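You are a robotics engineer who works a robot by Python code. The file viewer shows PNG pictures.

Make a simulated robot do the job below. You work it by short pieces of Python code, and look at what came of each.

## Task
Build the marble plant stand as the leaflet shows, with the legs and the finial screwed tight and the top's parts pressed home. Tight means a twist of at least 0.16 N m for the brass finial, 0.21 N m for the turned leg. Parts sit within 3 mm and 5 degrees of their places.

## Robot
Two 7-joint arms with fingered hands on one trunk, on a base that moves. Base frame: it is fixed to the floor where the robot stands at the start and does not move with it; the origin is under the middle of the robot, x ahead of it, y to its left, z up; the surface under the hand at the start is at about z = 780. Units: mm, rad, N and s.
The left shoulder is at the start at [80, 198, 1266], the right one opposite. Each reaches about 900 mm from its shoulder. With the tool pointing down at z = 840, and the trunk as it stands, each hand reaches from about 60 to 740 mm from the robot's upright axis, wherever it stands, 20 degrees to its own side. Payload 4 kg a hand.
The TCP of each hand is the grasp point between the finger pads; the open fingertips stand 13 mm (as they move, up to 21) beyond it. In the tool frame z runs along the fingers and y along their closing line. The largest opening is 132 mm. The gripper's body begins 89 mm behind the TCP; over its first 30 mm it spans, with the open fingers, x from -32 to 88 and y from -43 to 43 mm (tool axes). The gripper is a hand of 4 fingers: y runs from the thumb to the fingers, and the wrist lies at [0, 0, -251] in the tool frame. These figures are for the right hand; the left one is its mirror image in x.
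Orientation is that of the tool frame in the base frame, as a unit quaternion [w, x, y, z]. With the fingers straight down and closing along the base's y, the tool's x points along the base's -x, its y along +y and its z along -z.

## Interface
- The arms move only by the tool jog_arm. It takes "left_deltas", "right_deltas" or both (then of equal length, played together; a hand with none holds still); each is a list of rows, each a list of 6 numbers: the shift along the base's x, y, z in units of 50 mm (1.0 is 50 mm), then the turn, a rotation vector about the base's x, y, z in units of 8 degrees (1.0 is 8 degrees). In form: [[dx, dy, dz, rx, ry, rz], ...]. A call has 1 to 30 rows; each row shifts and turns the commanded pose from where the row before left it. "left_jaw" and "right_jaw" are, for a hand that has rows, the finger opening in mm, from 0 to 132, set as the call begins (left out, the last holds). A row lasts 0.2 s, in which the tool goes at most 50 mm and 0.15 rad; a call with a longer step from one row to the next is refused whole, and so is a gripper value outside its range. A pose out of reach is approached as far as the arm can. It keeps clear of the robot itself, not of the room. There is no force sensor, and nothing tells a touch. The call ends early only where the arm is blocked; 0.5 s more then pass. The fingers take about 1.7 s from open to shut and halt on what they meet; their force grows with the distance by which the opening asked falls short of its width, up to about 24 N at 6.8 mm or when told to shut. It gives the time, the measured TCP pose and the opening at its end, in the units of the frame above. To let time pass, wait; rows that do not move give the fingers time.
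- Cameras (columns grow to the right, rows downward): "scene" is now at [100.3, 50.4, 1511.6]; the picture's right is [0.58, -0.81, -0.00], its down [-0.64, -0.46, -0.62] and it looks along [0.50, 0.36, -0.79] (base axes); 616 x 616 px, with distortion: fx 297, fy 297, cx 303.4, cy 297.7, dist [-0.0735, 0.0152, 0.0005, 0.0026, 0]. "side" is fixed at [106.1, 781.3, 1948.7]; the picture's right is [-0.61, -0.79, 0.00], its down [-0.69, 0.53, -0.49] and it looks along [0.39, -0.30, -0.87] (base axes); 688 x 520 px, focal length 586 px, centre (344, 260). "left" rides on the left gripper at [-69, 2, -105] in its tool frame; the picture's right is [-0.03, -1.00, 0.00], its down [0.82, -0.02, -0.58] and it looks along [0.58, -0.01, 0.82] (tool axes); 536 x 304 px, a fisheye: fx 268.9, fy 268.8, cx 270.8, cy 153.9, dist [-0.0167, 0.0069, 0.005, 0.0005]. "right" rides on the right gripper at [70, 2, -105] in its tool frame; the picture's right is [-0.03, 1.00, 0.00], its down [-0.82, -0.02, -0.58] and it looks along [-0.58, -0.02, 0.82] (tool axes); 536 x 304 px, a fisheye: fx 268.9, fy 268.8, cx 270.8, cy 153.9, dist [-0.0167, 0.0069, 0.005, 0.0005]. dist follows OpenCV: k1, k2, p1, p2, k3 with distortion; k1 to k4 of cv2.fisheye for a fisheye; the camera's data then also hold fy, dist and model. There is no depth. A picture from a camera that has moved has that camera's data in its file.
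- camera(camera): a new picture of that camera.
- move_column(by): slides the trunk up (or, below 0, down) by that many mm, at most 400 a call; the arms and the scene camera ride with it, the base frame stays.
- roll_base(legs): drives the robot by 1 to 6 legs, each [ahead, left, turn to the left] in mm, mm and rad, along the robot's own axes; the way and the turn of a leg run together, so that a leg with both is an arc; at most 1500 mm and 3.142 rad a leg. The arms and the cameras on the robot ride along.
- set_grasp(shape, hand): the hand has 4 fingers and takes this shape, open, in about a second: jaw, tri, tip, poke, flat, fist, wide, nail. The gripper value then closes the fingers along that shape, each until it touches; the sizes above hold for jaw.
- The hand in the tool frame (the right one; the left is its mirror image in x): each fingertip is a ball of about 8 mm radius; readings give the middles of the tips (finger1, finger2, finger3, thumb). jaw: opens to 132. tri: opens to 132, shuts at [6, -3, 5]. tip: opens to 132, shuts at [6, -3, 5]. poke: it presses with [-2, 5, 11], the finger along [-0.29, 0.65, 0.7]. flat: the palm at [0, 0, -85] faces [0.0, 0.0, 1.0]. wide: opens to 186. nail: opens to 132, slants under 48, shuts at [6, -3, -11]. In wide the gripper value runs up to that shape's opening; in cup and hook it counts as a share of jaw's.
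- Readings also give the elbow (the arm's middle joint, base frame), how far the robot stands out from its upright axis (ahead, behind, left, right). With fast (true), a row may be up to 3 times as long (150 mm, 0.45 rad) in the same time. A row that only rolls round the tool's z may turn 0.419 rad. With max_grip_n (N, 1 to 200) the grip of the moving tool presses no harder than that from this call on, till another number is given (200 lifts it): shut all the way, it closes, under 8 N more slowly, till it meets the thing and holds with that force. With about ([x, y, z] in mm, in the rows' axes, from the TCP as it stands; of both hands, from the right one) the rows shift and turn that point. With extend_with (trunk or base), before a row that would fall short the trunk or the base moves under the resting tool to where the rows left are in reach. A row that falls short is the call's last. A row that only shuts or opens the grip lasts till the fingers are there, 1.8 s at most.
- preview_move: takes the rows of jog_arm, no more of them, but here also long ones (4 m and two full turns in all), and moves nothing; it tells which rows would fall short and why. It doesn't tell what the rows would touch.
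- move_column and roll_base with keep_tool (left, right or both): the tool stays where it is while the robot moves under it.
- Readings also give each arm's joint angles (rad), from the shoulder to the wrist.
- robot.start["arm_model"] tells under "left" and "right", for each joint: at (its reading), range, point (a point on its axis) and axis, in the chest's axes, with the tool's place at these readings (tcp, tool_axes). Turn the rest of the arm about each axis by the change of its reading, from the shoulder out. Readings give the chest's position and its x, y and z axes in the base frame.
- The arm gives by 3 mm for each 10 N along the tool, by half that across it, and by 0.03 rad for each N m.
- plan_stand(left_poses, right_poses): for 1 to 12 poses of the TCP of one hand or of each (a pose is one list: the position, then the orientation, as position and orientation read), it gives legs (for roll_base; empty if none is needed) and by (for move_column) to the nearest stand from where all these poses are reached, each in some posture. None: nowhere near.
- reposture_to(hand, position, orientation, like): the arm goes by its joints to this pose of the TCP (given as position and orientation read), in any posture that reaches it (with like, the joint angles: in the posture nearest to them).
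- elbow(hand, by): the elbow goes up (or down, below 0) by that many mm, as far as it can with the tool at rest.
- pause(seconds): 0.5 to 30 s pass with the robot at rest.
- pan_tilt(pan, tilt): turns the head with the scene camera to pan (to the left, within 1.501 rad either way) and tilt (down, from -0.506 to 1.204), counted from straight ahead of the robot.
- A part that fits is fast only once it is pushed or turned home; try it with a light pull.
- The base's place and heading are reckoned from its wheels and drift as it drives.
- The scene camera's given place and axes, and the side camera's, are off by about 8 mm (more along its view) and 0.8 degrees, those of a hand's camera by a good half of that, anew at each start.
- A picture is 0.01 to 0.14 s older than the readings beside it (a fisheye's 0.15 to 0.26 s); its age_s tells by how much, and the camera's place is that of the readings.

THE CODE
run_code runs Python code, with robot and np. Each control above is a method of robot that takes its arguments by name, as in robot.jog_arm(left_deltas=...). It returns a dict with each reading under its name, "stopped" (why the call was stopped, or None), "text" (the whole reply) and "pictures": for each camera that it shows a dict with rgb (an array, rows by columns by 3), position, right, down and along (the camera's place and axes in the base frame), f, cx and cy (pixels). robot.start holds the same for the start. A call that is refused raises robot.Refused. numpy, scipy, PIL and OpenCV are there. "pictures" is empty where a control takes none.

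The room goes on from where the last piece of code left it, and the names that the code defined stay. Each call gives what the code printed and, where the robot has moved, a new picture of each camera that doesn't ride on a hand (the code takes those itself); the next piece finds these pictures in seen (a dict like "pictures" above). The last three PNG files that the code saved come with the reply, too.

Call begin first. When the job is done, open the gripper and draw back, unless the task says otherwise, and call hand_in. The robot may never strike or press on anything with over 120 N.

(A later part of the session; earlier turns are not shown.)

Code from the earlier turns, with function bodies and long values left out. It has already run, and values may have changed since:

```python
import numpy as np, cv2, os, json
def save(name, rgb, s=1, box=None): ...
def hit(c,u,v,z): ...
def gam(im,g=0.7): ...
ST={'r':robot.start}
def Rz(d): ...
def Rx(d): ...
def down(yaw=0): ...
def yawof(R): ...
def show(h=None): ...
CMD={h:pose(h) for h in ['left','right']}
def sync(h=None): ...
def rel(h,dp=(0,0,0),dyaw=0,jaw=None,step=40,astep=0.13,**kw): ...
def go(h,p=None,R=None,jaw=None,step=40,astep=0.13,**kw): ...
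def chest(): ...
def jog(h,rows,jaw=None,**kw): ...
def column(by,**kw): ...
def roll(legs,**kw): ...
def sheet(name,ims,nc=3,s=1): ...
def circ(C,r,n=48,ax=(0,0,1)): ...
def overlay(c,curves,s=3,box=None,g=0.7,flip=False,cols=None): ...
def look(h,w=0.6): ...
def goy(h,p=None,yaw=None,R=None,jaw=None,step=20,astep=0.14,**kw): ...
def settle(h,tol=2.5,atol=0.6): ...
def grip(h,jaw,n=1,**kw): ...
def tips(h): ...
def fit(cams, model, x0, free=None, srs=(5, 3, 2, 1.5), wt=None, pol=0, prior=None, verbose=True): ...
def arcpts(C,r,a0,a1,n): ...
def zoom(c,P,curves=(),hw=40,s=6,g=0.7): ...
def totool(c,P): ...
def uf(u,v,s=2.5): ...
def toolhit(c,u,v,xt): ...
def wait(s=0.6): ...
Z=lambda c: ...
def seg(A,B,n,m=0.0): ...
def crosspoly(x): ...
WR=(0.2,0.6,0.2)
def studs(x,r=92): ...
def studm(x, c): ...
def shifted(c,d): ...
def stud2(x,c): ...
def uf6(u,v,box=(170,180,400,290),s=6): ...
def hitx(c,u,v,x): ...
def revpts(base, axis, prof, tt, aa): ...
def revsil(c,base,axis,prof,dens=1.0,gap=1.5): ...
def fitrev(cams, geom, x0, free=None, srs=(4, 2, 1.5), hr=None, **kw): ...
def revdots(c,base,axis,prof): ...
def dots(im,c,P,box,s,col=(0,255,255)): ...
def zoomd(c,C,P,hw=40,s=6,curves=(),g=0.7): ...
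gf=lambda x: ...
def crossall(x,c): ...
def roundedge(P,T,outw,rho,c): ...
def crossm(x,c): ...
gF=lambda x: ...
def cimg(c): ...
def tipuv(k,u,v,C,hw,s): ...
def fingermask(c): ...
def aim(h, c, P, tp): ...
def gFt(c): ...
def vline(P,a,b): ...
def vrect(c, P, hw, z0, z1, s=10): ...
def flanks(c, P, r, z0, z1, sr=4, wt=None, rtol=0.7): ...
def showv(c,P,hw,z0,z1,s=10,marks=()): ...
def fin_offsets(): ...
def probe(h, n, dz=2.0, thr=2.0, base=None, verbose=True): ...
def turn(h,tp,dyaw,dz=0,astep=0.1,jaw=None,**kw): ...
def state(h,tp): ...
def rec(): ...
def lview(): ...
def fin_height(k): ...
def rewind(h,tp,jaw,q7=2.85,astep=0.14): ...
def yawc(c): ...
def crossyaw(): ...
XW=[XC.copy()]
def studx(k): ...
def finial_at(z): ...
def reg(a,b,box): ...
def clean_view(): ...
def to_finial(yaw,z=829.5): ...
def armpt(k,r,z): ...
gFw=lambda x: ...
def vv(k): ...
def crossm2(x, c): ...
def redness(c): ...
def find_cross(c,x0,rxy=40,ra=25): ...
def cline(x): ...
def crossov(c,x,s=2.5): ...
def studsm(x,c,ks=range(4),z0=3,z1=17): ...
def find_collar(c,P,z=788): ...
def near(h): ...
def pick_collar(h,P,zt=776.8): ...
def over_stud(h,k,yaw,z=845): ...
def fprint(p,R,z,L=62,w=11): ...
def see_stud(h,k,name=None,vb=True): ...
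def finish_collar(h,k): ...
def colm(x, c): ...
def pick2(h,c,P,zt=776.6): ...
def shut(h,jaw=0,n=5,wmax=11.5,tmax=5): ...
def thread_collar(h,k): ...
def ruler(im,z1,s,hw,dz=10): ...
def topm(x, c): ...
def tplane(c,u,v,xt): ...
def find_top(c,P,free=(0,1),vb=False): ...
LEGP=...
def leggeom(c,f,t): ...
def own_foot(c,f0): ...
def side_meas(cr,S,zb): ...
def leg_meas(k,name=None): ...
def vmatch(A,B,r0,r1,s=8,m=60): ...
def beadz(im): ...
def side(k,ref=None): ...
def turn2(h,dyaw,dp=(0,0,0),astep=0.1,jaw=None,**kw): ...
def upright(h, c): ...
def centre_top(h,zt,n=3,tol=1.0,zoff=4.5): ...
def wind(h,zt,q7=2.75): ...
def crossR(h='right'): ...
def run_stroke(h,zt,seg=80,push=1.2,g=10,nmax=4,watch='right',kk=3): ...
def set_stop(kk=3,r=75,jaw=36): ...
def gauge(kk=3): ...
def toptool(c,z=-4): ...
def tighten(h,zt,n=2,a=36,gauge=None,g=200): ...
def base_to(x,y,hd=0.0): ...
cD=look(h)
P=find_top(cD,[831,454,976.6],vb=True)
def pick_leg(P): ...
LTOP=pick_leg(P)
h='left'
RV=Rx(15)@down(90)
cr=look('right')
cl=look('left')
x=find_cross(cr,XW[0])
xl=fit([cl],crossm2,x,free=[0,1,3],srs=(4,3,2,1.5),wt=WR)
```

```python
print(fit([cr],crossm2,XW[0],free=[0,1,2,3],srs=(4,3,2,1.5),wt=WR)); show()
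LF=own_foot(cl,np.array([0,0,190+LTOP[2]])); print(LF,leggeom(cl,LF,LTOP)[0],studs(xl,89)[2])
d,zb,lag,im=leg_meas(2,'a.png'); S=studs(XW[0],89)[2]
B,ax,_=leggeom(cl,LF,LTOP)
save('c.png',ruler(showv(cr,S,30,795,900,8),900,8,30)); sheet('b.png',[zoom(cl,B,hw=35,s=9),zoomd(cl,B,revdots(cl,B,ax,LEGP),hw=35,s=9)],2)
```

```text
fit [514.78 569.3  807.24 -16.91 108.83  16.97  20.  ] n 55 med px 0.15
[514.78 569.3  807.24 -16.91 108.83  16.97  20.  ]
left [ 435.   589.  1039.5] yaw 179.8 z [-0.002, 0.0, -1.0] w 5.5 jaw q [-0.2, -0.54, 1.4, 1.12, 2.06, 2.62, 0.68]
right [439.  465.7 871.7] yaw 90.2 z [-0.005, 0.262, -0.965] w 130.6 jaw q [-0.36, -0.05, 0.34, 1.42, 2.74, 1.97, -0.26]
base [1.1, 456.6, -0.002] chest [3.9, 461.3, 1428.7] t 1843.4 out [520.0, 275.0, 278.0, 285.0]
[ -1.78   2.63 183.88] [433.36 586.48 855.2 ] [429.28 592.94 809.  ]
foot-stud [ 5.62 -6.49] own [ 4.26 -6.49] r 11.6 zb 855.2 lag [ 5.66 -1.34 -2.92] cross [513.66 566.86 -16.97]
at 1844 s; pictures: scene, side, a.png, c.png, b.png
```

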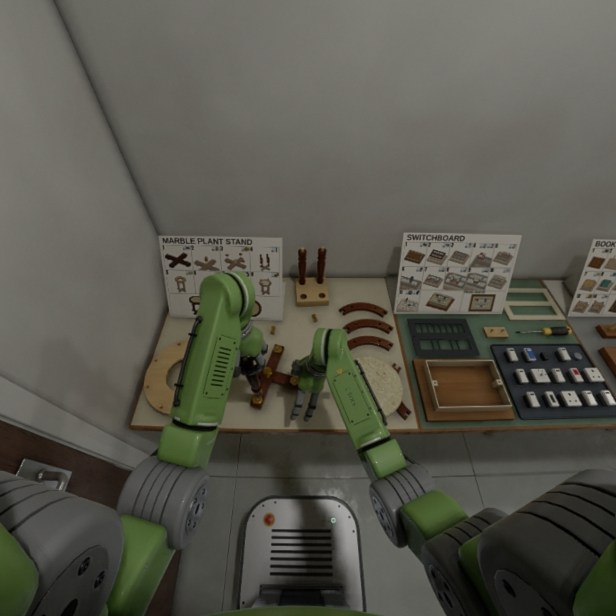

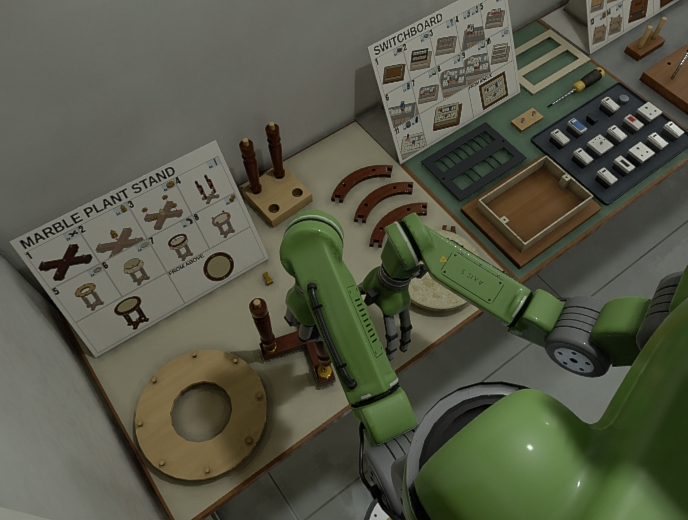

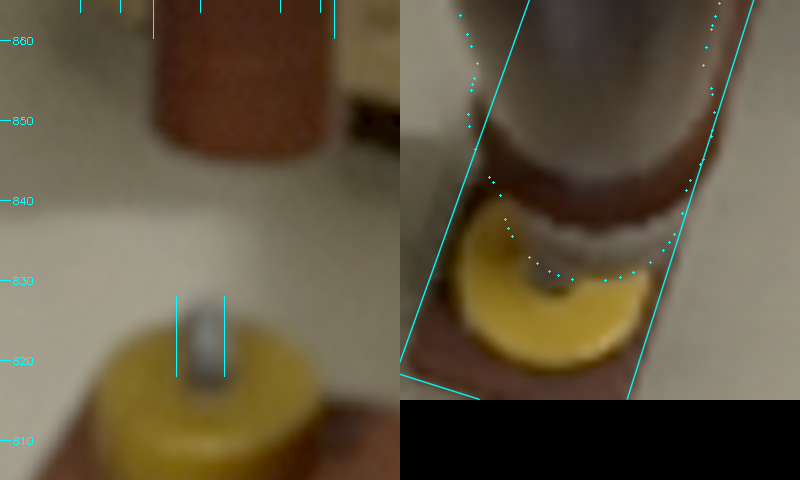

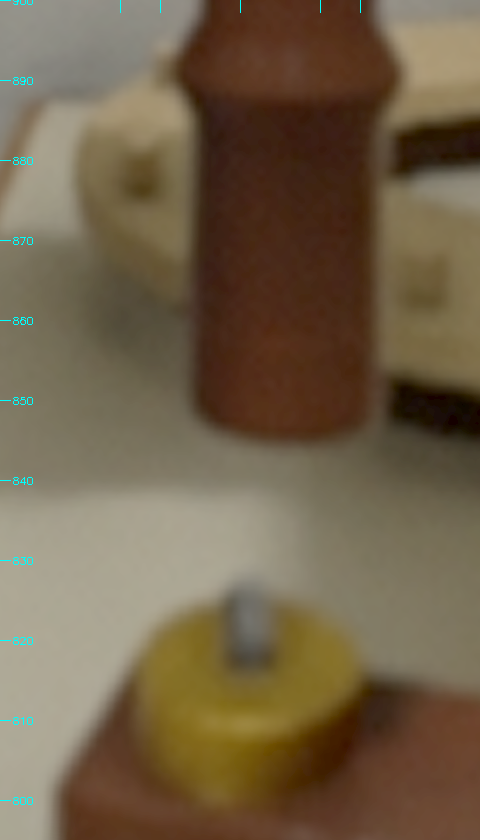

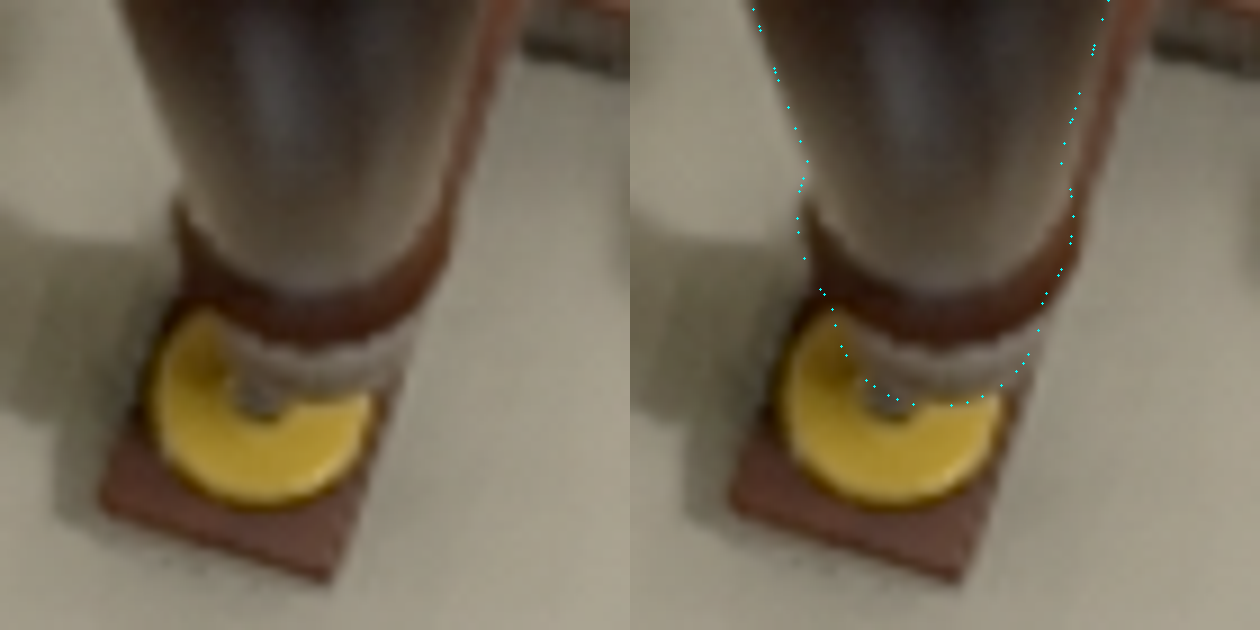

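```python
def leg_meas(k,name=None):
    cl=look('left'); cr=look('right',0.0)
    xr=fit([cr],crossm2,XW[0],free=[0,1,2,3],srs=(4,3,2,1.5),wt=WR,verbose=False,prior=[20,20,1.5,20]); x0=xr.copy(); x0[2]=809
    xl=fit([cl],crossm2,x0,free=[0,1],srs=(4,3,2,1.5),wt=WR,verbose=False)
    S=studs(xr,89)[k]; Sl=studs(xl,89)[k]; B=leggeom(cl,LF,LTOP)[0]; zb=B[2]; zr=zb+xr[2]-809
    of,rf,e=flanks(cr,S,11.3,max(zr+6,834),zr+28,sr=7,rtol=0.4); ob,rb,_=flanks(cr,S,13.5,zr+37,zr+41,sr=7,rtol=0.4)
    ey=cl['kR'][:,1].copy(); ey[2]=0; oy=(B-Sl)@ey
    d=np.linalg.solve(np.array([e[:2],ey[:2]]),[of,oy]); lag=cl['kp']-CMD['left'][0]
    print('foot-stud',d,'own',(B-Sl)[:2],'bead %.1f zb %.1f'%(ob,zb),'lag',lag,'cross',xr[:4])
    ims=[ruler(showv(cr,S,25,805,885,6,[(of,12,zr+5,zr+25),(0,3,818,828)]),885,6,25),cv2.resize(zoomd(cl,B,revdots(cl,*leggeom(cl,LF,LTOP)),hw=25,s=8,curves=[cline(xl)]),(480,480))]
    im=np.hstack(ims)
    if name: save(name,im)
    return d,zb,lag,im
def stand_up():
    c=look('left'); B,ax,_=leggeom(c,LF,LTOP); rv=np.cross(ax,[0,0,1]); print('tilt',np.degrees(rv))
    jog('left',[[0,0,0,*map(float,rv/np.radians(8)/2)]]*2)
LF[:2]=[-0.5,3.4]; stand_up(); d,zb,lag,i1=leg_meas(2)
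rel('left',[-d[0],-d[1],835-zb],step=4); d,zb,lag,i2=leg_meas(2); sheet('a.png',[i1,i2],2)
```

```text
tilt [ 1.23 -0.41  0.  ]
foot-stud [ 4.09 -2.57] own [ 4.75 -2.57] bead 4.6 zb 854.9 lag [ 4.3  -0.74 -3.14] cross [514.63 569.44 807.3  -16.94]
foot-stud [-0.7   0.21] own [0.16 0.21] bead -0.4 zb 834.9 lag [ 5.13 -1.08 -3.29] cross [514.75 569.3  807.26 -16.91]
at 1848 s; pictures: scene, side, a.png
```

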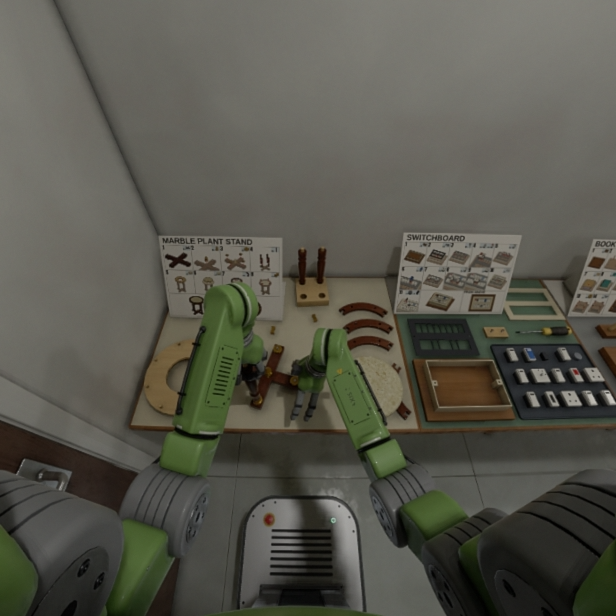

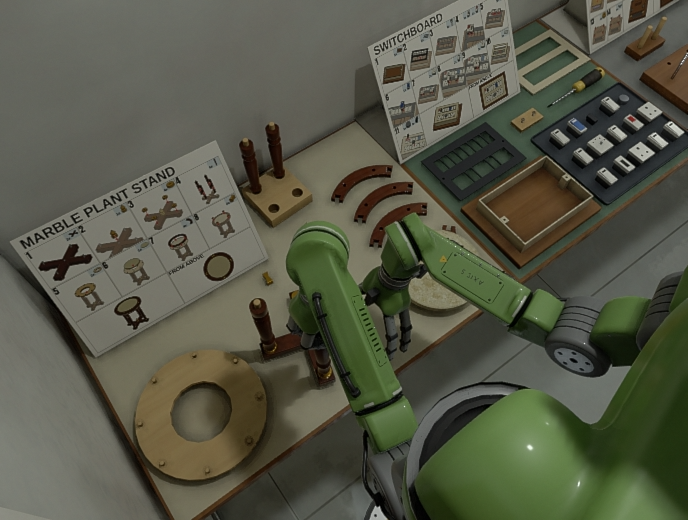

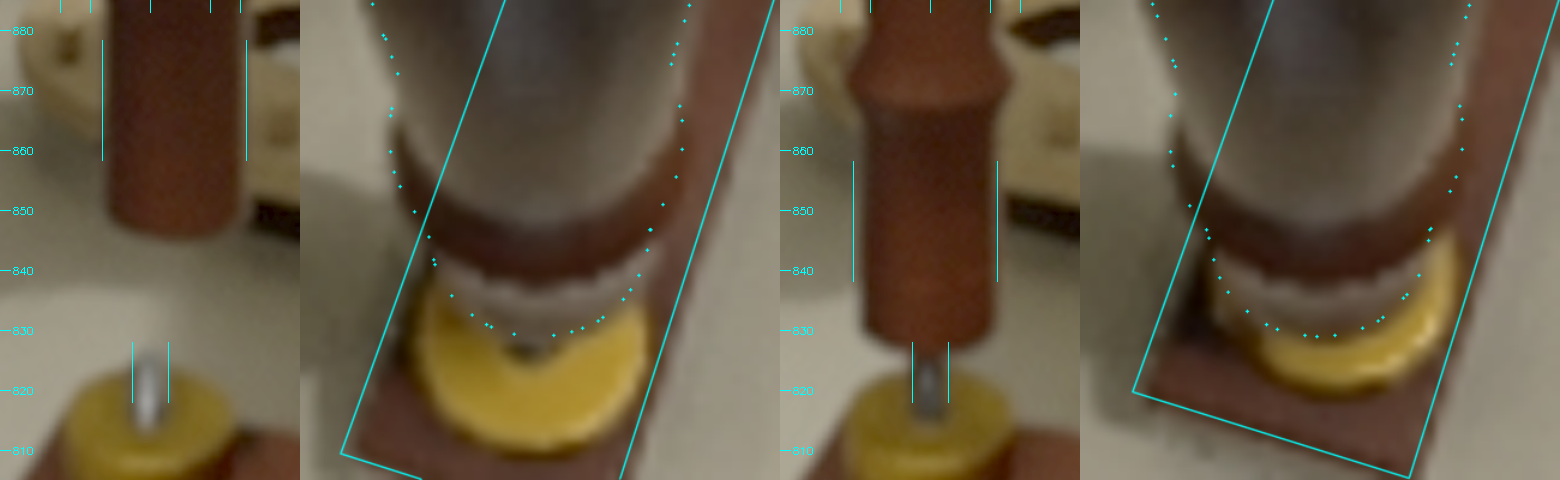

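```python
def lower_leg(k,n=7):
    ims=[]; d,zb,lag0,im=leg_meas(k)
    for i in range(n):
        rel('left',[0,0,-min(3.0,max(2.0,zb-829))],step=3); d,zb,lag,im=leg_meas(k); ims.append(cv2.resize(im,None,fx=0.7,fy=0.7))
        if lag[2]-lag0[2]>2.3: break
    sheet('a.png',ims,3); return zb,lag[2]-lag0[2]
rel('left',[0.3,-1.2,-2],step=3); print(lower_leg(2))
```

```text
foot-stud [-0.33 -1.53] own [ 0.1  -1.53] bead -0.4 zb 834.2 lag [ 4.6  -1.48 -1.97] cross [514.8  569.34 807.29 -16.93]
foot-stud [-0.07 -2.49] own [ 0.67 -2.49] bead -0.1 zb 830.3 lag [ 4.36 -1.87 -2.86] cross [514.83 569.43 807.25 -16.92]
foot-stud [ 0.13 -2.28] own [ 0.56 -2.28] bead 0.1 zb 828.7 lag [ 5.08 -1.48 -2.46] cross [514.98 569.46 807.06 -16.97]
foot-stud [ 0.14 -3.18] own [ 1.36 -3.18] bead 0.0 zb 828.7 lag [ 5.26 -3.4  -0.42] cross [514.9  569.49 807.09 -16.96]
foot-stud [ 0.14 -3.35] own [ 1.62 -3.35] bead -0.1 zb 828.6 lag [ 5.97 -3.3   1.48] cross [515.28 568.83 807.78 -16.95]
(np.float64(828.6226262804807), np.float64(3.4480781043105253))
at 1854 s; pictures: scene, side, a.png
```

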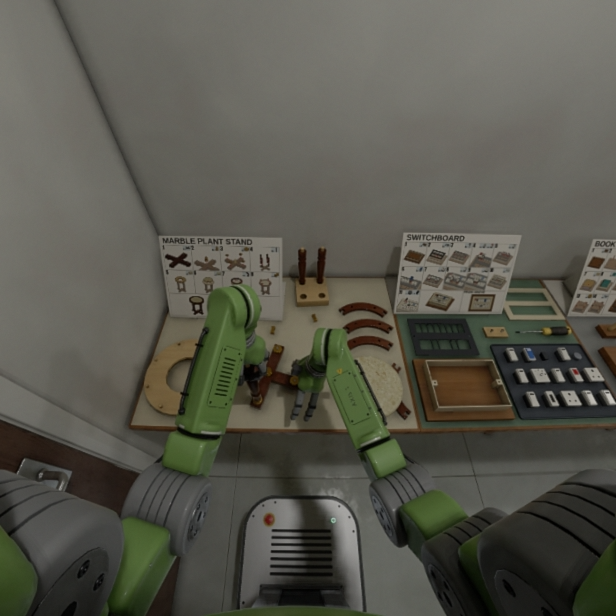

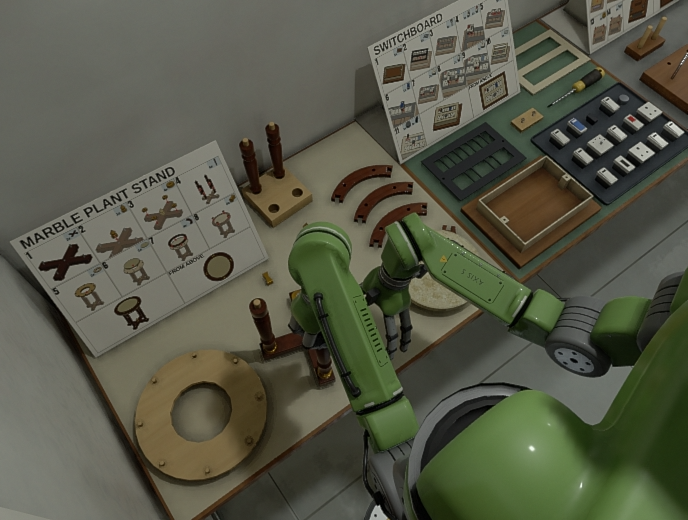

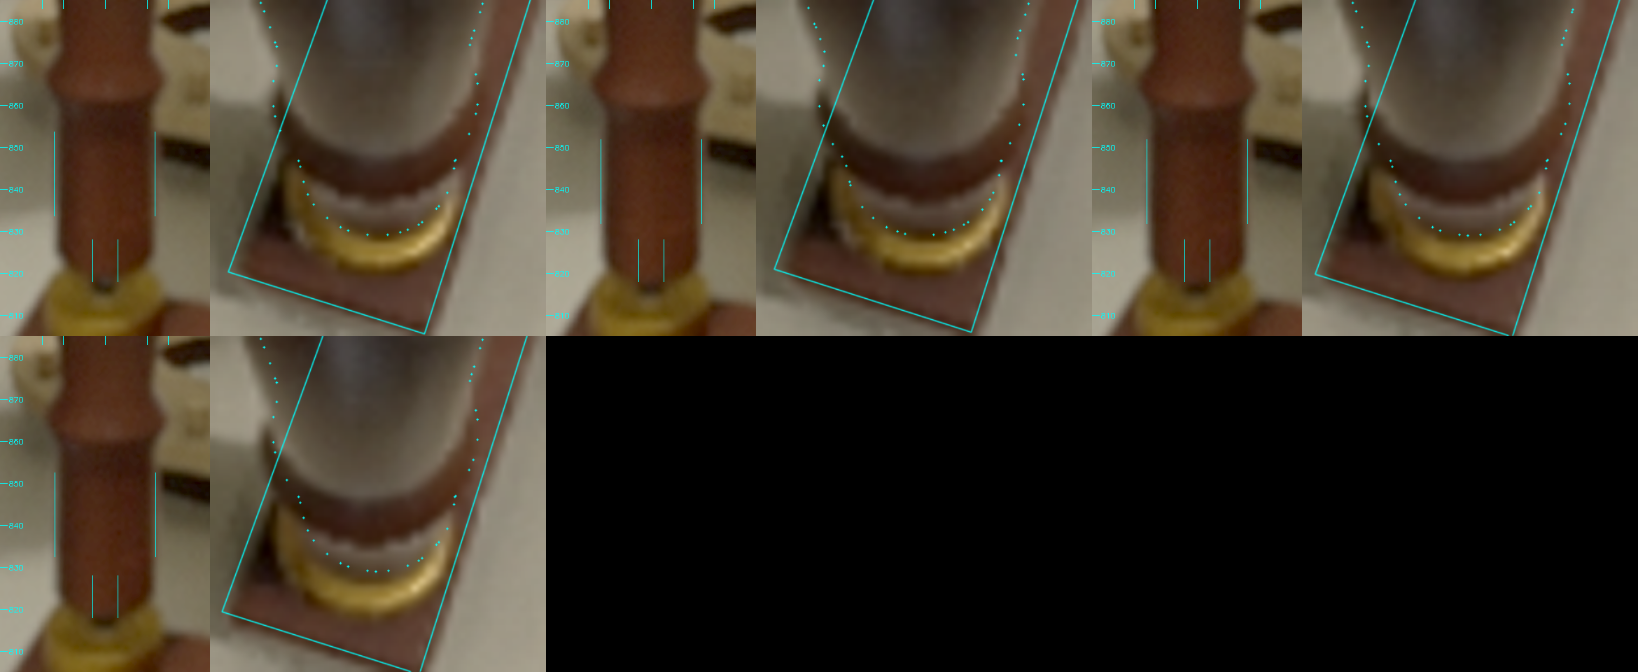

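```python
def nearrim(x,c):
    a=np.arctan2(c['position'][1]-x[1],c['position'][0]-x[0]); return arcpts(x[:3],x[3],a-1.35,a+1.35,28)
def own_rel(cl,S):
    global LF
    cl['_m']=np.zeros(cl['rgb'].shape[:2],np.uint8); B,ax,_=leggeom(cl,LF,LTOP); Bd=B+40*ax
    yb=fit([cl],nearrim,[*Bd,14.0],free=[0,1],srs=(2.5,1.5,1),wt=(0,0.5,0.5),verbose=False)
    yc=fit([cl],nearrim,[S[0],S[1],817,13.6],free=[0,1],srs=(3,2,1.5),wt=(0.5,0.5,-0.6),verbose=False)
    tb=totool(cl,yb[:3]); LF=LF.copy(); LF[:2]=LTOP[:2]+(tb[:2]-LTOP[:2])*190/150
    B=leggeom(cl,LF,LTOP)[0]
    im=zoomd(cl,B,np.vstack([nearrim(yb,cl)[0],nearrim(yc,cl)[0]]),hw=24,s=10)
    return B,yc[:3],im
def leg_meas(k,name=None):
    cl=look('left'); cr=look('right',0.0)
    xr=fit([cr],crossm2,XW[0],free=[0,1,2,3],srs=(4,3,2,1.5),wt=WR,verbose=False,prior=[20,20,1.5,20]); x0=xr.copy(); x0[2]=809
    xl=fit([cl],crossm2,x0,free=[0,1],srs=(4,3,2,1.5),wt=WR,verbose=False)
    S=studs(xr,89)[k]; Sl=studs(xl,89)[k]; B,C,io=own_rel(cl,Sl); zb=B[2]; zr=zb+xr[2]-809
    of,rf,e=flanks(cr,S,11.3,max(zr+6,834),zr+28,sr=7,rtol=0.4); ob,rb,_=flanks(cr,S,13.5,zr+37,zr+41,sr=7,rtol=0.4)
    ey=cl['kR'][:,1].copy(); ey[2]=0; oy=(B-C)@ey
    d=np.linalg.solve(np.array([e[:2],ey[:2]]),[(of+ob)/2,oy]); lag=cl['kp']-CMD['left'][0]
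    print('d',d,'own-collar',(B-C)[:2],'own-cross',(B-Sl)[:2],'LF',LF[:2],'zb %.1f'%zb,'lag',lag,'cross',xr[:4])
    im=np.hstack([ruler(showv(cr,S,25,805,885,6,[(of,12,zr+5,zr+25),(0,3,818,828)]),885,6,25),io])
    if name: save(name,im)
    return d,zb,lag,im
rel('left',[0,0,7],step=3); d,zb,lag,i1=leg_meas(2); d,zb,lag,i2=leg_meas(2); sheet('a.png',[i1,i2],2)
```

```text
d [-0.86 -1.01] own-collar [-1.15 -1.01] own-cross [-1.37 -3.23] LF [-2.35  4.04] zb 830.5 lag [ 4.01 -2.36 -3.67] cross [514.44 569.27 807.3  -16.94]
d [-0.43 -1.11] own-collar [-1.09 -1.11] own-cross [-1.46 -3.27] LF [-2.34  4.08] zb 830.5 lag [ 4.01 -2.36 -3.66] cross [514.51 569.21 807.32 -16.97]
at 1856 s; pictures: scene, side, a.png
```

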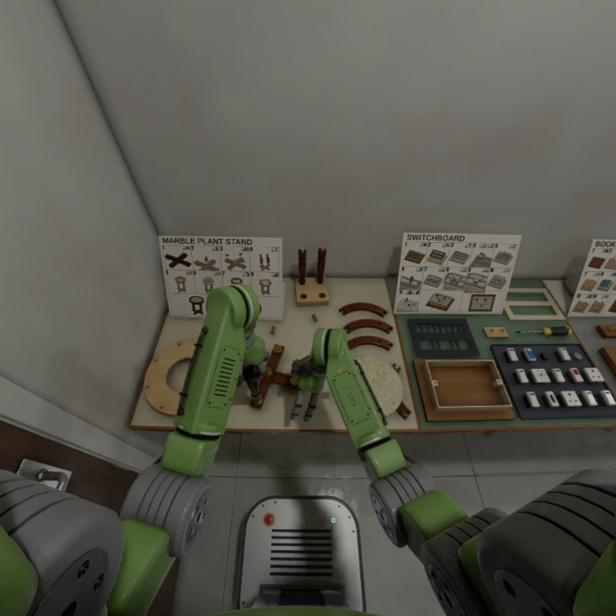

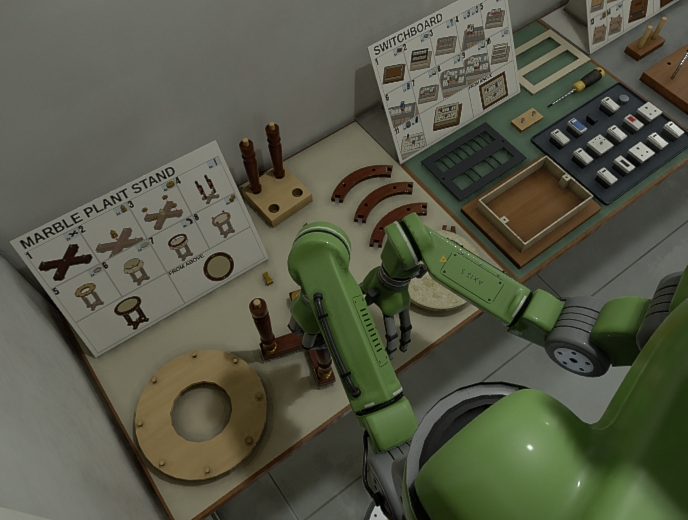

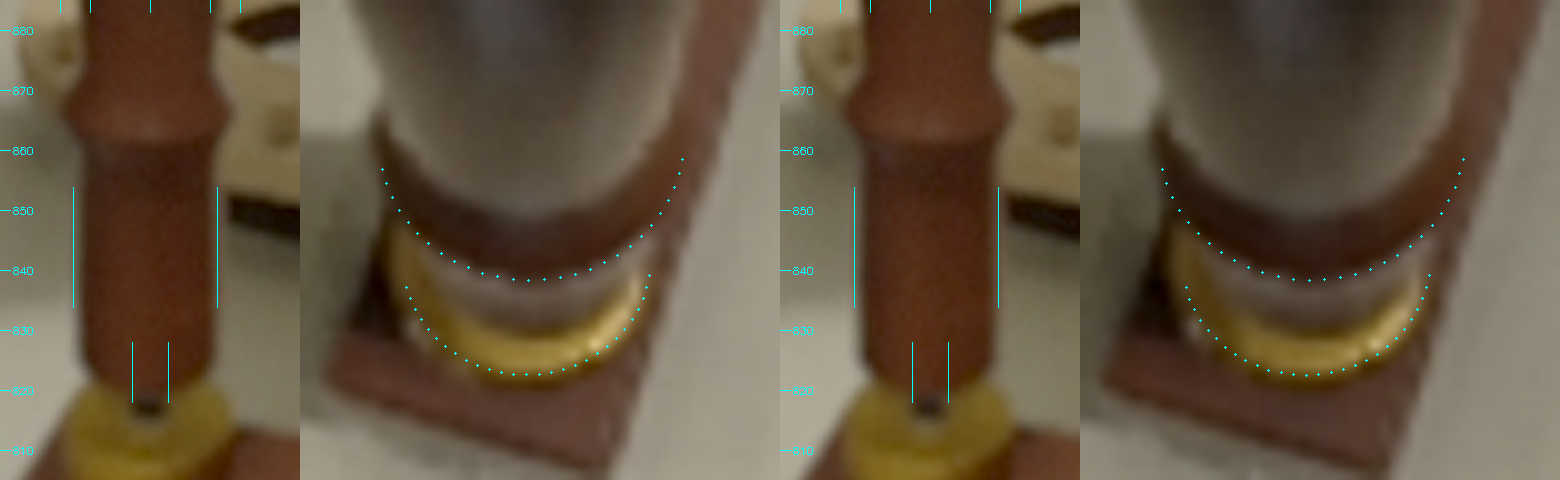

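```python
rel('left',[0.4,2.0,0],step=3); d,zb,lag,i1=leg_meas(2,'b.png'); print(lower_leg(2))
```

```text
d [-1.36  0.47] own-collar [-1.91  0.47] own-cross [-2.24 -1.24] LF [-2.37  4.03] zb 830.1 lag [ 3.58 -2.78 -3.99] cross [514.48 569.54 807.17 -16.92]
d [-1.28  0.42] own-collar [-1.86  0.43] own-cross [-2.3  -1.34] LF [-2.34  4.09] zb 830.1 lag [ 3.58 -2.83 -3.99] cross [514.51 569.3  807.28 -16.93]
d [0.04 0.69] own-collar [-1.   0.7] own-cross [-1.41 -0.93] LF [-2.36  4.07] zb 829.8 lag [ 5.19 -2.28 -2.35] cross [514.41 569.28 807.31 -16.96]
d [0.09 0.8 ] own-collar [-0.73  0.8 ] own-cross [-1.17 -0.96] LF [-2.38  4.06] zb 826.4 lag [ 4.68 -2.8  -3.76] cross [514.52 569.35 807.2  -16.94]
d [-0.04 -0.39] own-collar [-4.21 -0.38] own-cross [-3.69  0.37] LF [-1.82  3.14] zb 824.9 lag [ 3.35 -2.42 -3.27] cross [514.53 569.05 807.94 -16.88]
d [-0.19  1.31] own-collar [-1.02  1.31] own-cross [-2.43  0.24] LF [-2.16  3.01] zb 824.9 lag [ 4.32 -2.42 -1.21] cross [514.97 569.43 808.66 -16.86]
(np.float64(824.9442169573335), np.float64(2.784944532503232))
at 1862 s; pictures: scene, side, b.png, a.png
```

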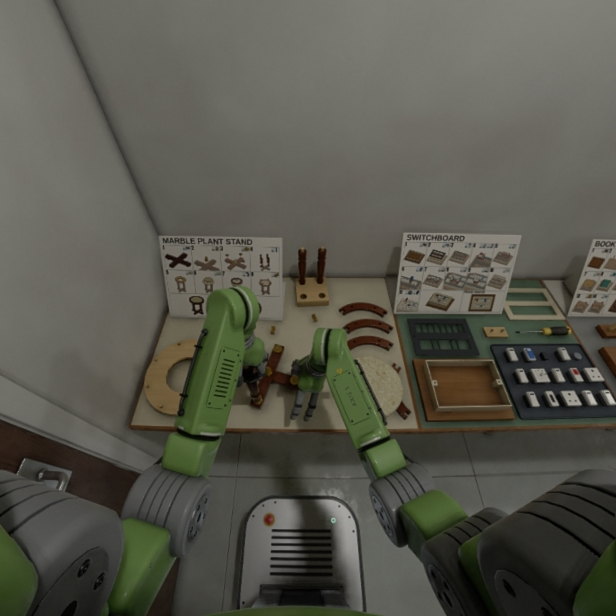

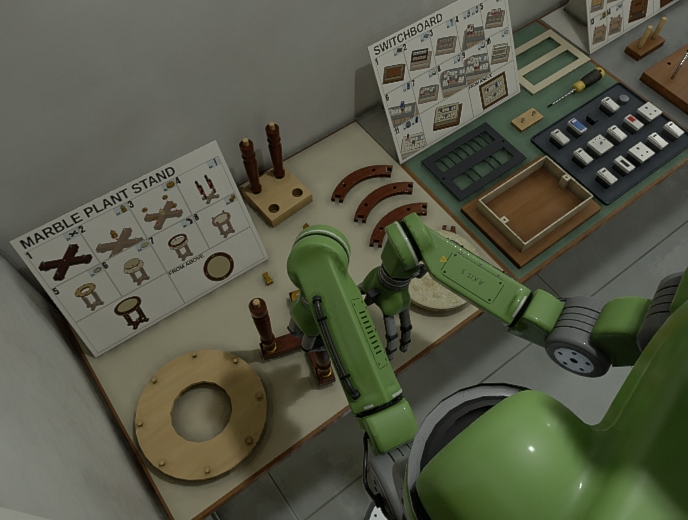

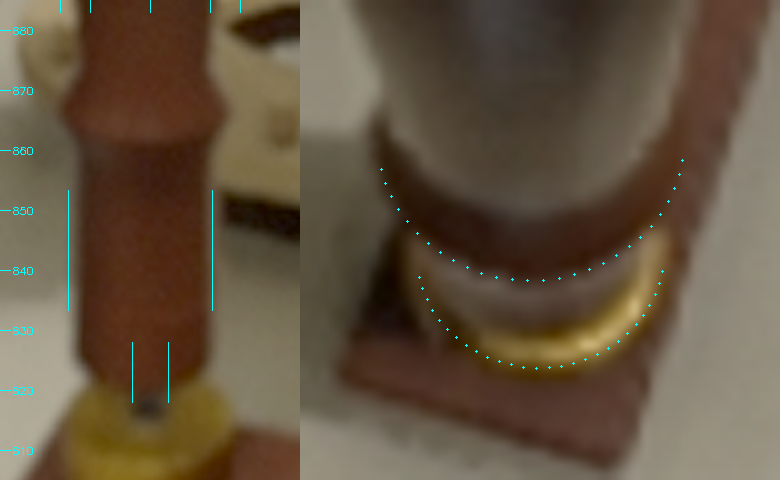

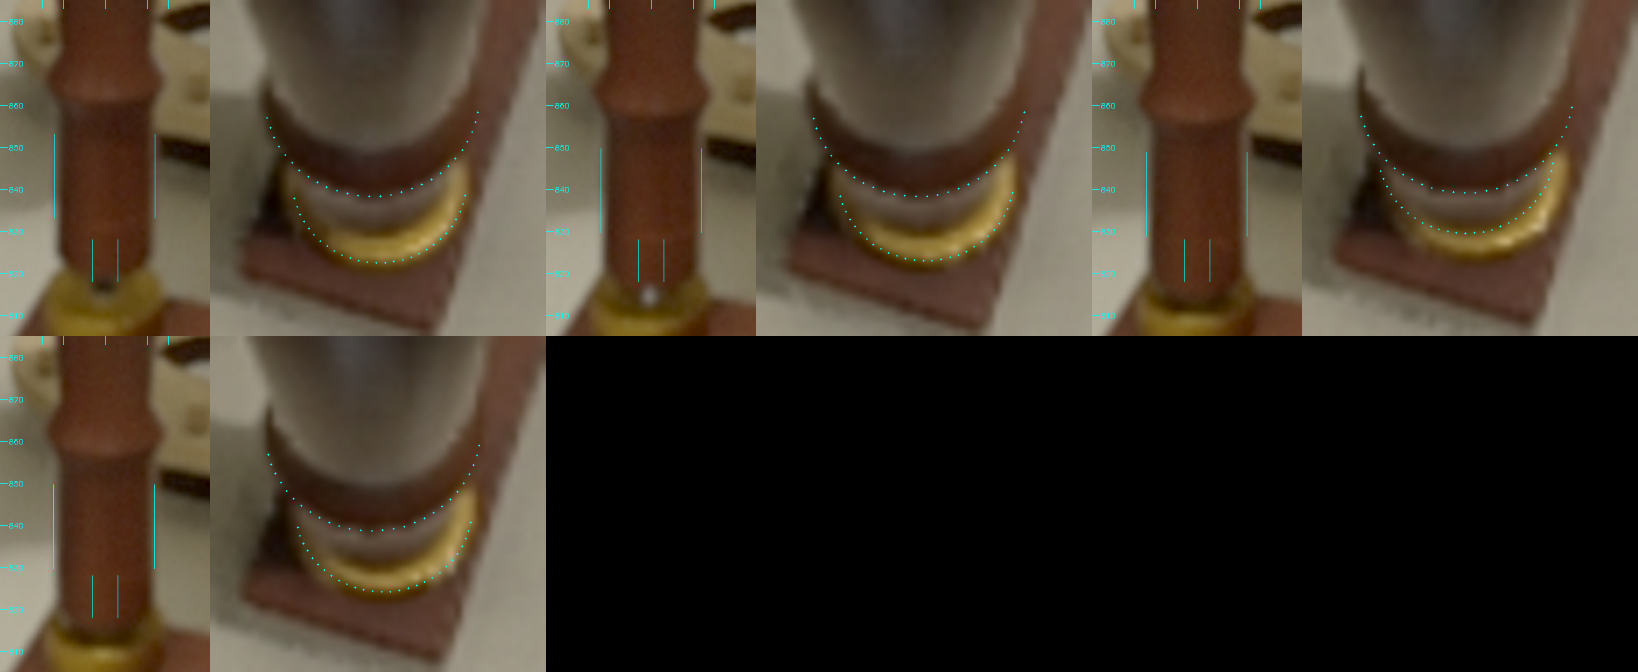

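```python
def watch(k):
    cr=look('right',0.0); xr=fit([cr],crossm2,XW[0],free=[0,1,3],srs=(5,3,2,1.5),wt=WR,verbose=False)
    x2=find_cross_q(cr,XW[0])
    if abs(x2[3]-xr[3])>1.5 or np.linalg.norm(x2[:2]-xr[:2])>3: xr=x2
    S=studs(xr,89)[k]; im,_=vrect(cr,S,20,800,890,8); dy=xr[3]-XW[0][3]; XW[0]=xr
    with np.errstate(all='ignore'): b=beadz(im)[0]
    return dy,b,S,im
import io,contextlib
def find_cross_q(c,x0):
    with contextlib.redirect_stdout(io.StringIO()): return find_cross(c,x0,rxy=40,ra=30)
RUN={'tot':0}
def segs(h,k,A,push):
    c=look(h)
    while True:
        room=np.degrees(ST['r'][h+'_joint angles'][6]+2.8); a=min(80 if RUN['tot']<RUN.get('fine',1080) else 25,room)
        if a<14: return False
        d=(A-c['kp'])[:2]*0.6; turn2(h,-a,[d[0],d[1],-a/360],astep=0.1); RUN['tot']+=a; c=look(h); dy,b,S,im=watch(k); RUN['im']=im
        print('%4d'%RUN['tot'],'off',(c['kp']-A)[:2].round(1),'z %.1f'%c['kp'][2],'w',ST['r'][h+'_width'],'dyaw %.1f bead %.1f'%(dy,b),'stud',S[:2].round(1))
        if dy<-5: print('SEATED'); return True
def regrip(h,k,zt,g=8,push=1.0):
    grip(h,38); sync(h); c=look(h); P=find_top(c,[c['kp'][0],c['kp'][1],zt]); S=studs(XW[0],89)[k]
    if np.linalg.norm((P-S)[:2])>6: save('a.png',overlay(c,[circ(P,15)],2.5,flip=True)); raise Exception('top %s not over stud %s'%(P,S))
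    go(h,R=down(yawof(CMD[h][1])))
    c,P=wind(h,zt); RUN['ims'].append(overlay(c,[circ(P,15)],1,flip=True))
    if np.linalg.norm((P-S)[:2])>6 or np.linalg.norm(totool(c,P)[:2])>2.5: raise Exception('top %s not over stud %s'%(P,S))
    grip(h,0,max_grip_n=g); wait(0.5); sync(h); rel(h,[0,0,-push]); print('top',P,'tool',totool(c,P),'w',ST['r'][h+'_width'])
    return P
h='left'; RUN={'tot':0,'ims':[]}; XW[0][2]=809; print(watch(2)[:3]); c=look(h)
segs(h,2,c['kp'].copy(),0); rel(h,[0,0,2.5])
A=regrip(h,2,1012.5); segs(h,2,A,0); sheet('a.png',RUN['ims'],1)
```

```text
(np.float64(0.07138739319499621), np.float64(856.61), array([429.64, 594.7 , 809.  ]))
  80 off [-1.6 -0.1] z 1008.6 w 4.0 dyaw 0.3 bead 856.4 stud [430.6 594.7]
 160 off [-0.2 -0.1] z 1008.4 w 3.6 dyaw 0.5 bead 856.6 stud [430.8 593.4]
 211 off [ 0.7 -0.5] z 1007.6 w 3.6 dyaw -0.2 bead 855.8 stud [430.5 592.8]
top [ 430.38  589.22 1012.5 ] tool [-0.2   0.54 -5.17] w 5.9
 291 off [0.6 0. ] z 1006.2 w 6.2 dyaw 0.1 bead 855.8 stud [429.4 592.2]
 371 off [0.  1.1] z 1007.0 w 6.3 dyaw -0.4 bead 856.2 stud [428.9 593.5]
 451 off [-0.3  0.8] z 1006.1 w 6.2 dyaw 0.0 bead 856.3 stud [428.4 593.8]
 531 off [-1.2 -1.4] z 1006.7 w 6.3 dyaw 0.5 bead 855.2 stud [428.1 592.3]
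at 1909 s; pictures: scene, side, a.png
```

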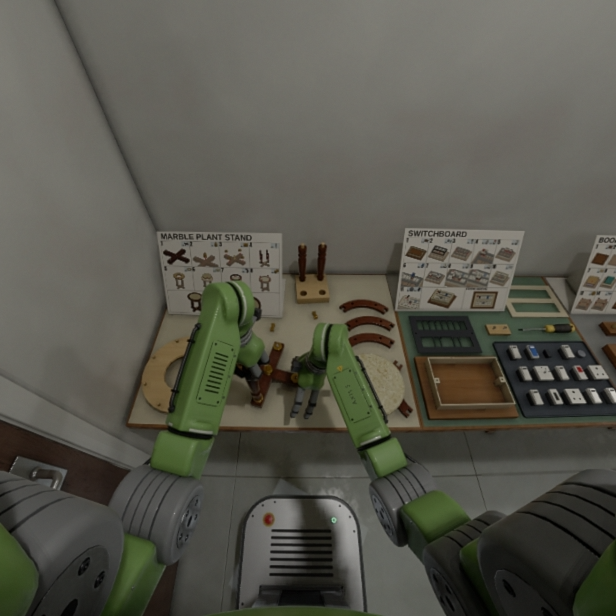

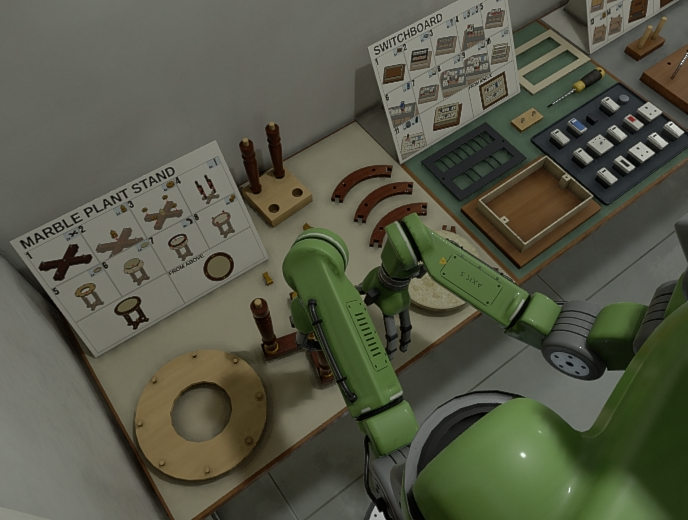

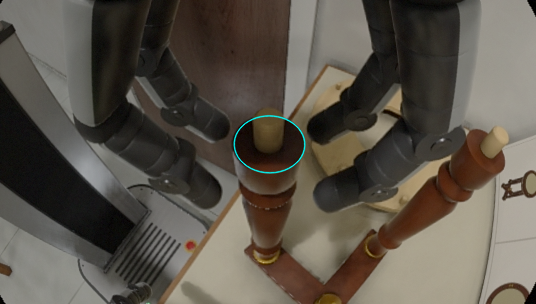

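```python
def run_down(h,k,nmax=4):
    for i in range(nmax):
        rel(h,[0,0,1.0]); A=regrip(h,k,1013-RUN['tot']/360)
        if segs(h,k,A,0): break
    rel(h,[0,0,1.0]); grip(h,38); sync(h)
    sheet('a.png',RUN['ims'][-4:],2); save('b.png',ruler(gam(RUN['im'],0.6),890,8,20))
run_down('left',2)
```

```text
Traceback (most recent call last):
  File "code162", line 7, in <module>
    run_down('left',2)
    ~~~~~~~~^^^^^^^^^^
  File "code162", line 3, in run_down
    rel(h,[0,0,1.0]); A=regrip(h,k,1013-RUN['tot']/360)
                        ~~~~~~^^^^^^^^^^^^^^^^^^^^^^^^^
  File "code161", line 22, in regrip
    if np.linalg.norm((P-S)[:2])>6: save('a.png',overlay(c,[circ(P,15)],2.5,flip=True)); raise Exception('top %s not over stud %s'%(P,S))
                                                                                         ^^^^^^^^^^^^^^^^^^^^^^^^^^^^^^^^^^^^^^^^^^^^^^^^
Exception: top [ 426.5   586.52 1011.52] not over stud [428.11 592.33 809.  ]
at 1912 s; pictures: scene, side, a.png
```

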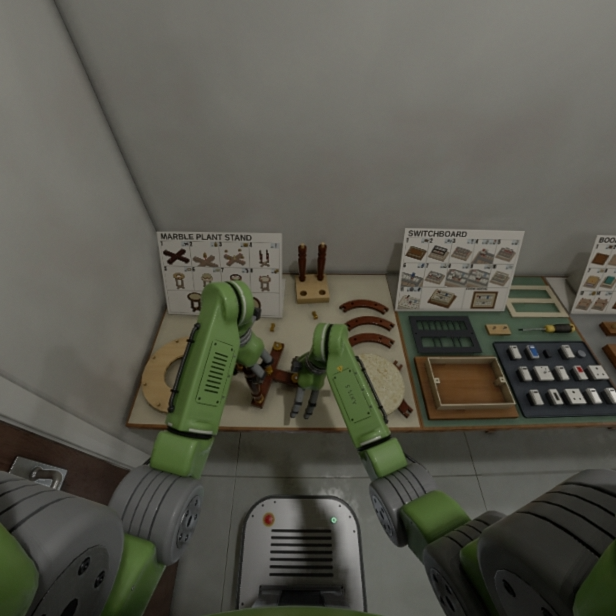

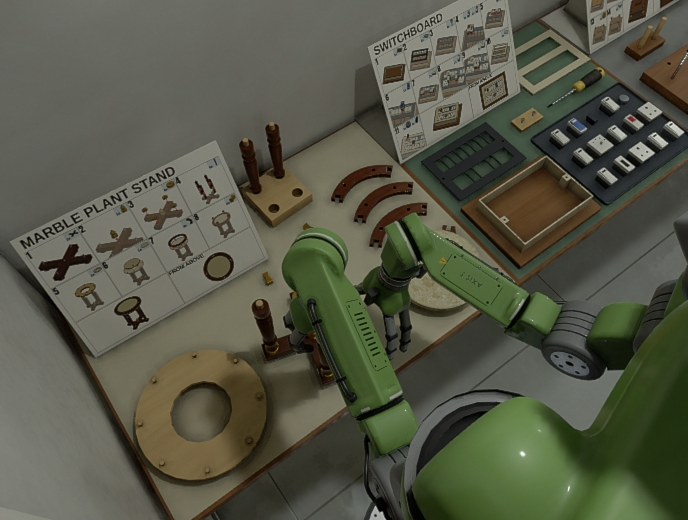

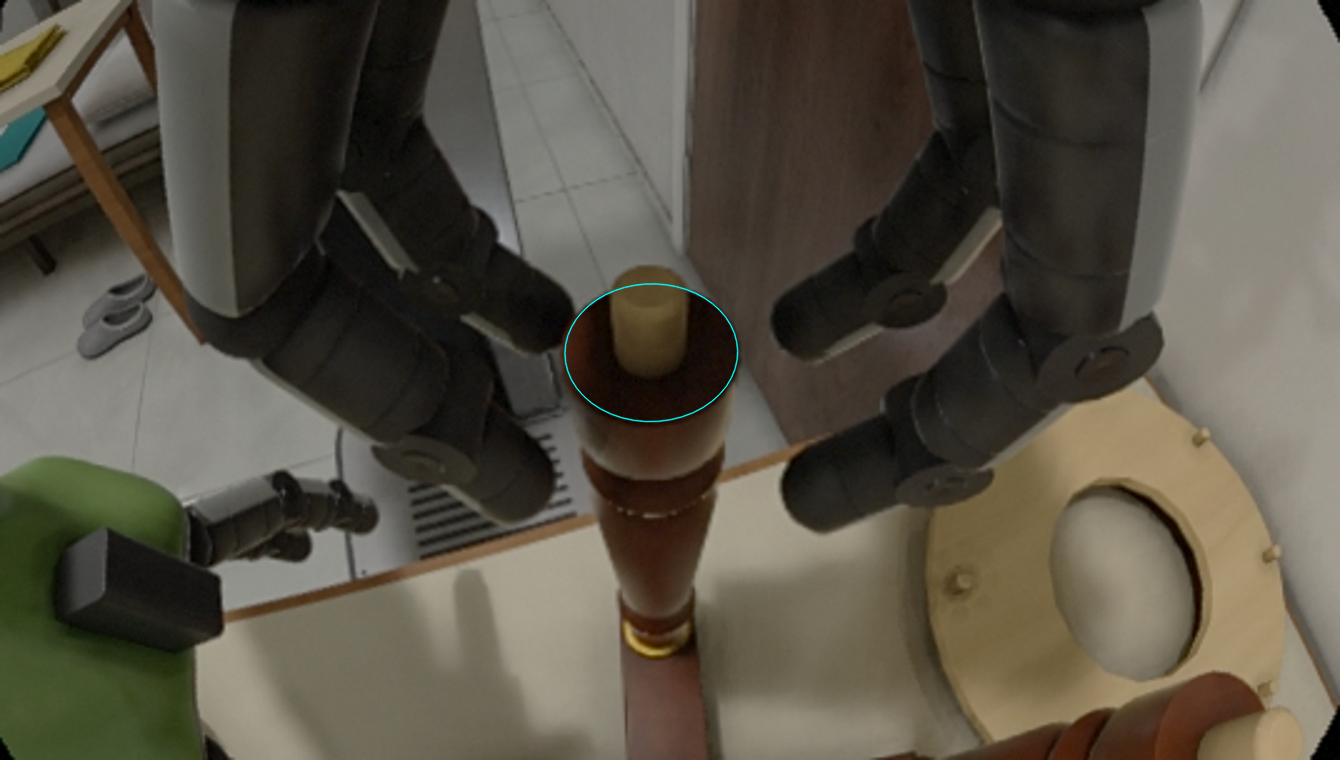

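```python
def regrip(h,k,zt,g=8,push=1.0):
    grip(h,38); sync(h); c=look(h); P=find_top(c,[c['kp'][0],c['kp'][1],zt]); S=studs(XW[0],89)[k]
    if np.linalg.norm((P-S)[:2])>10: save('a.png',overlay(c,[circ(P,15)],2.5,flip=True)); raise Exception('top %s not over stud %s'%(P,S))
    go(h,R=down(yawof(CMD[h][1])))
    c,P=wind(h,zt); RUN['ims'].append(overlay(c,[circ(P,15)],1,flip=True))
    if np.linalg.norm((P-S)[:2])>10 or np.linalg.norm(totool(c,P)[:2])>2.5: raise Exception('top %s not over stud %s'%(P,S))
    grip(h,0,max_grip_n=g); wait(0.5); sync(h); rel(h,[0,0,-push]); print('top',P,'tool',totool(c,P),'w',ST['r'][h+'_width'])
    return P
run_down('left',2)
```

```text
top [ 428.26  586.55 1011.52] tool [-0.52 -0.05 -4.08] w 7.5
 611 off [-0.  -1.1] z 1005.8 w 8.5 dyaw 0.7 bead 854.2 stud [427.4 588.5]
 691 off [-0.8 -1.1] z 1006.8 w 7.2 dyaw -0.4 bead 854.3 stud [427.  589.5]
 771 off [-0.3  0.3] z 1005.8 w 7.9 dyaw -0.3 bead 854.3 stud [426.7 590.9]
 851 off [-0.  0.] z 1006.2 w 8.4 dyaw 0.3 bead 853.8 stud [429.8 589.3]
top [ 429.96  586.09 1010.63] tool [-0.11  0.37 -4.64] w 6.7
 931 off [-0.2 -1.7] z 1005.2 w 3.7 dyaw 0.1 bead 853.6 stud [429.3 589.2]
1011 off [0.5 1.2] z 1006.1 w 2.2 dyaw -0.5 bead 854.3 stud [429.7 591.6]
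1091 off [0.7 0.4] z 1005.7 w 1.8 dyaw 0.7 bead 854.0 stud [429.5 589.7]
1116 off [0.5 0.1] z 1005.5 w 1.4 dyaw 0.1 bead 853.9 stud [429.4 589.9]
1141 off [0.  0.6] z 1005.2 w 1.2 dyaw 0.1 bead 853.5 stud [429.1 589.1]
1166 off [-1.8 -1.6] z 1005.8 w 0.3 dyaw 0.1 bead 852.9 stud [428.5 587.3]
1182 off [-0.4 -0.4] z 1004.5 w 0.3 dyaw 0.2 bead 853.0 stud [428.5 587.2]
top [ 424.36  587.14 1009.72] tool [-0.21  0.2  -5.39] w 17.2
1207 off [ 1.  -0.5] z 1004.0 w 12.8 dyaw -1.3 bead 852.7 stud [423.1 586.5]
1232 off [0.5 1.9] z 1004.2 w 10.2 dyaw -1.7 bead 852.7 stud [421.4 589.8]
1257 off [ 0.5 -0.3] z 1004.0 w 10.1 dyaw -0.1 bead 852.6 stud [421.5 589.8]
1282 off [-0.1 -0.1] z 1004.2 w 9.3 dyaw -0.5 bead 852.3 stud [421.1 590. ]
1307 off [-2.7  1.5] z 1005.1 w 9.3 dyaw -1.4 bead 852.7 stud [420.1 593.1]
1332 off [-0.8  0.5] z 1006.0 w 9.3 dyaw 0.3 bead 853.8 stud [421.4 593.7]
1357 off [-0.9 -0.4] z 1004.8 w 9.3 dyaw 0.3 bead 853.8 stud [421.3 593.2]
1382 off [ 0.4 -1.6] z 1004.9 w 8.8 dyaw 0.1 bead 853.3 stud [423.6 591.8]
1407 off [-0.4  0.1] z 1004.2 w 8.4 dyaw -0.2 bead 853.2 stud [424.  592.5]
1432 off [ 2.  -0.6] z 1003.2 w 8.0 dyaw -0.6 bead 852.1 stud [429.3 591.2]
1457 off [ 0.2 -0.2] z 1003.4 w 9.1 dyaw -0.1 bead 852.1 stud [428.8 591.3]
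1482 off [ 0.6 -0.7] z 1003.9 w 9.5 dyaw 0.5 bead 852.0 stud [427.9 589.1]
1507 off [ 1.5 -0.9] z 1004.0 w 8.3 dyaw -0.7 bead 852.4 stud [427.3 591.5]
top [ 425.04  584.84 1008.81] tool [ 1.19  0.19 -3.95] w 8.6
1532 off [0.4 0.2] z 1002.7 w 5.2 dyaw 0.8 bead 851.6 stud [425.2 586.4]
1557 off [-0.4 -1.7] z 1004.0 w 3.6 dyaw -4.6 bead 851.8 stud [422.6 589. ]
1582 off [1.5 0.6] z 1002.7 w 3.1 dyaw -11.6 bead 852.1 stud [423.9 591.2]
SEATED
at 2063 s; pictures: scene, side, a.png, b.png
```

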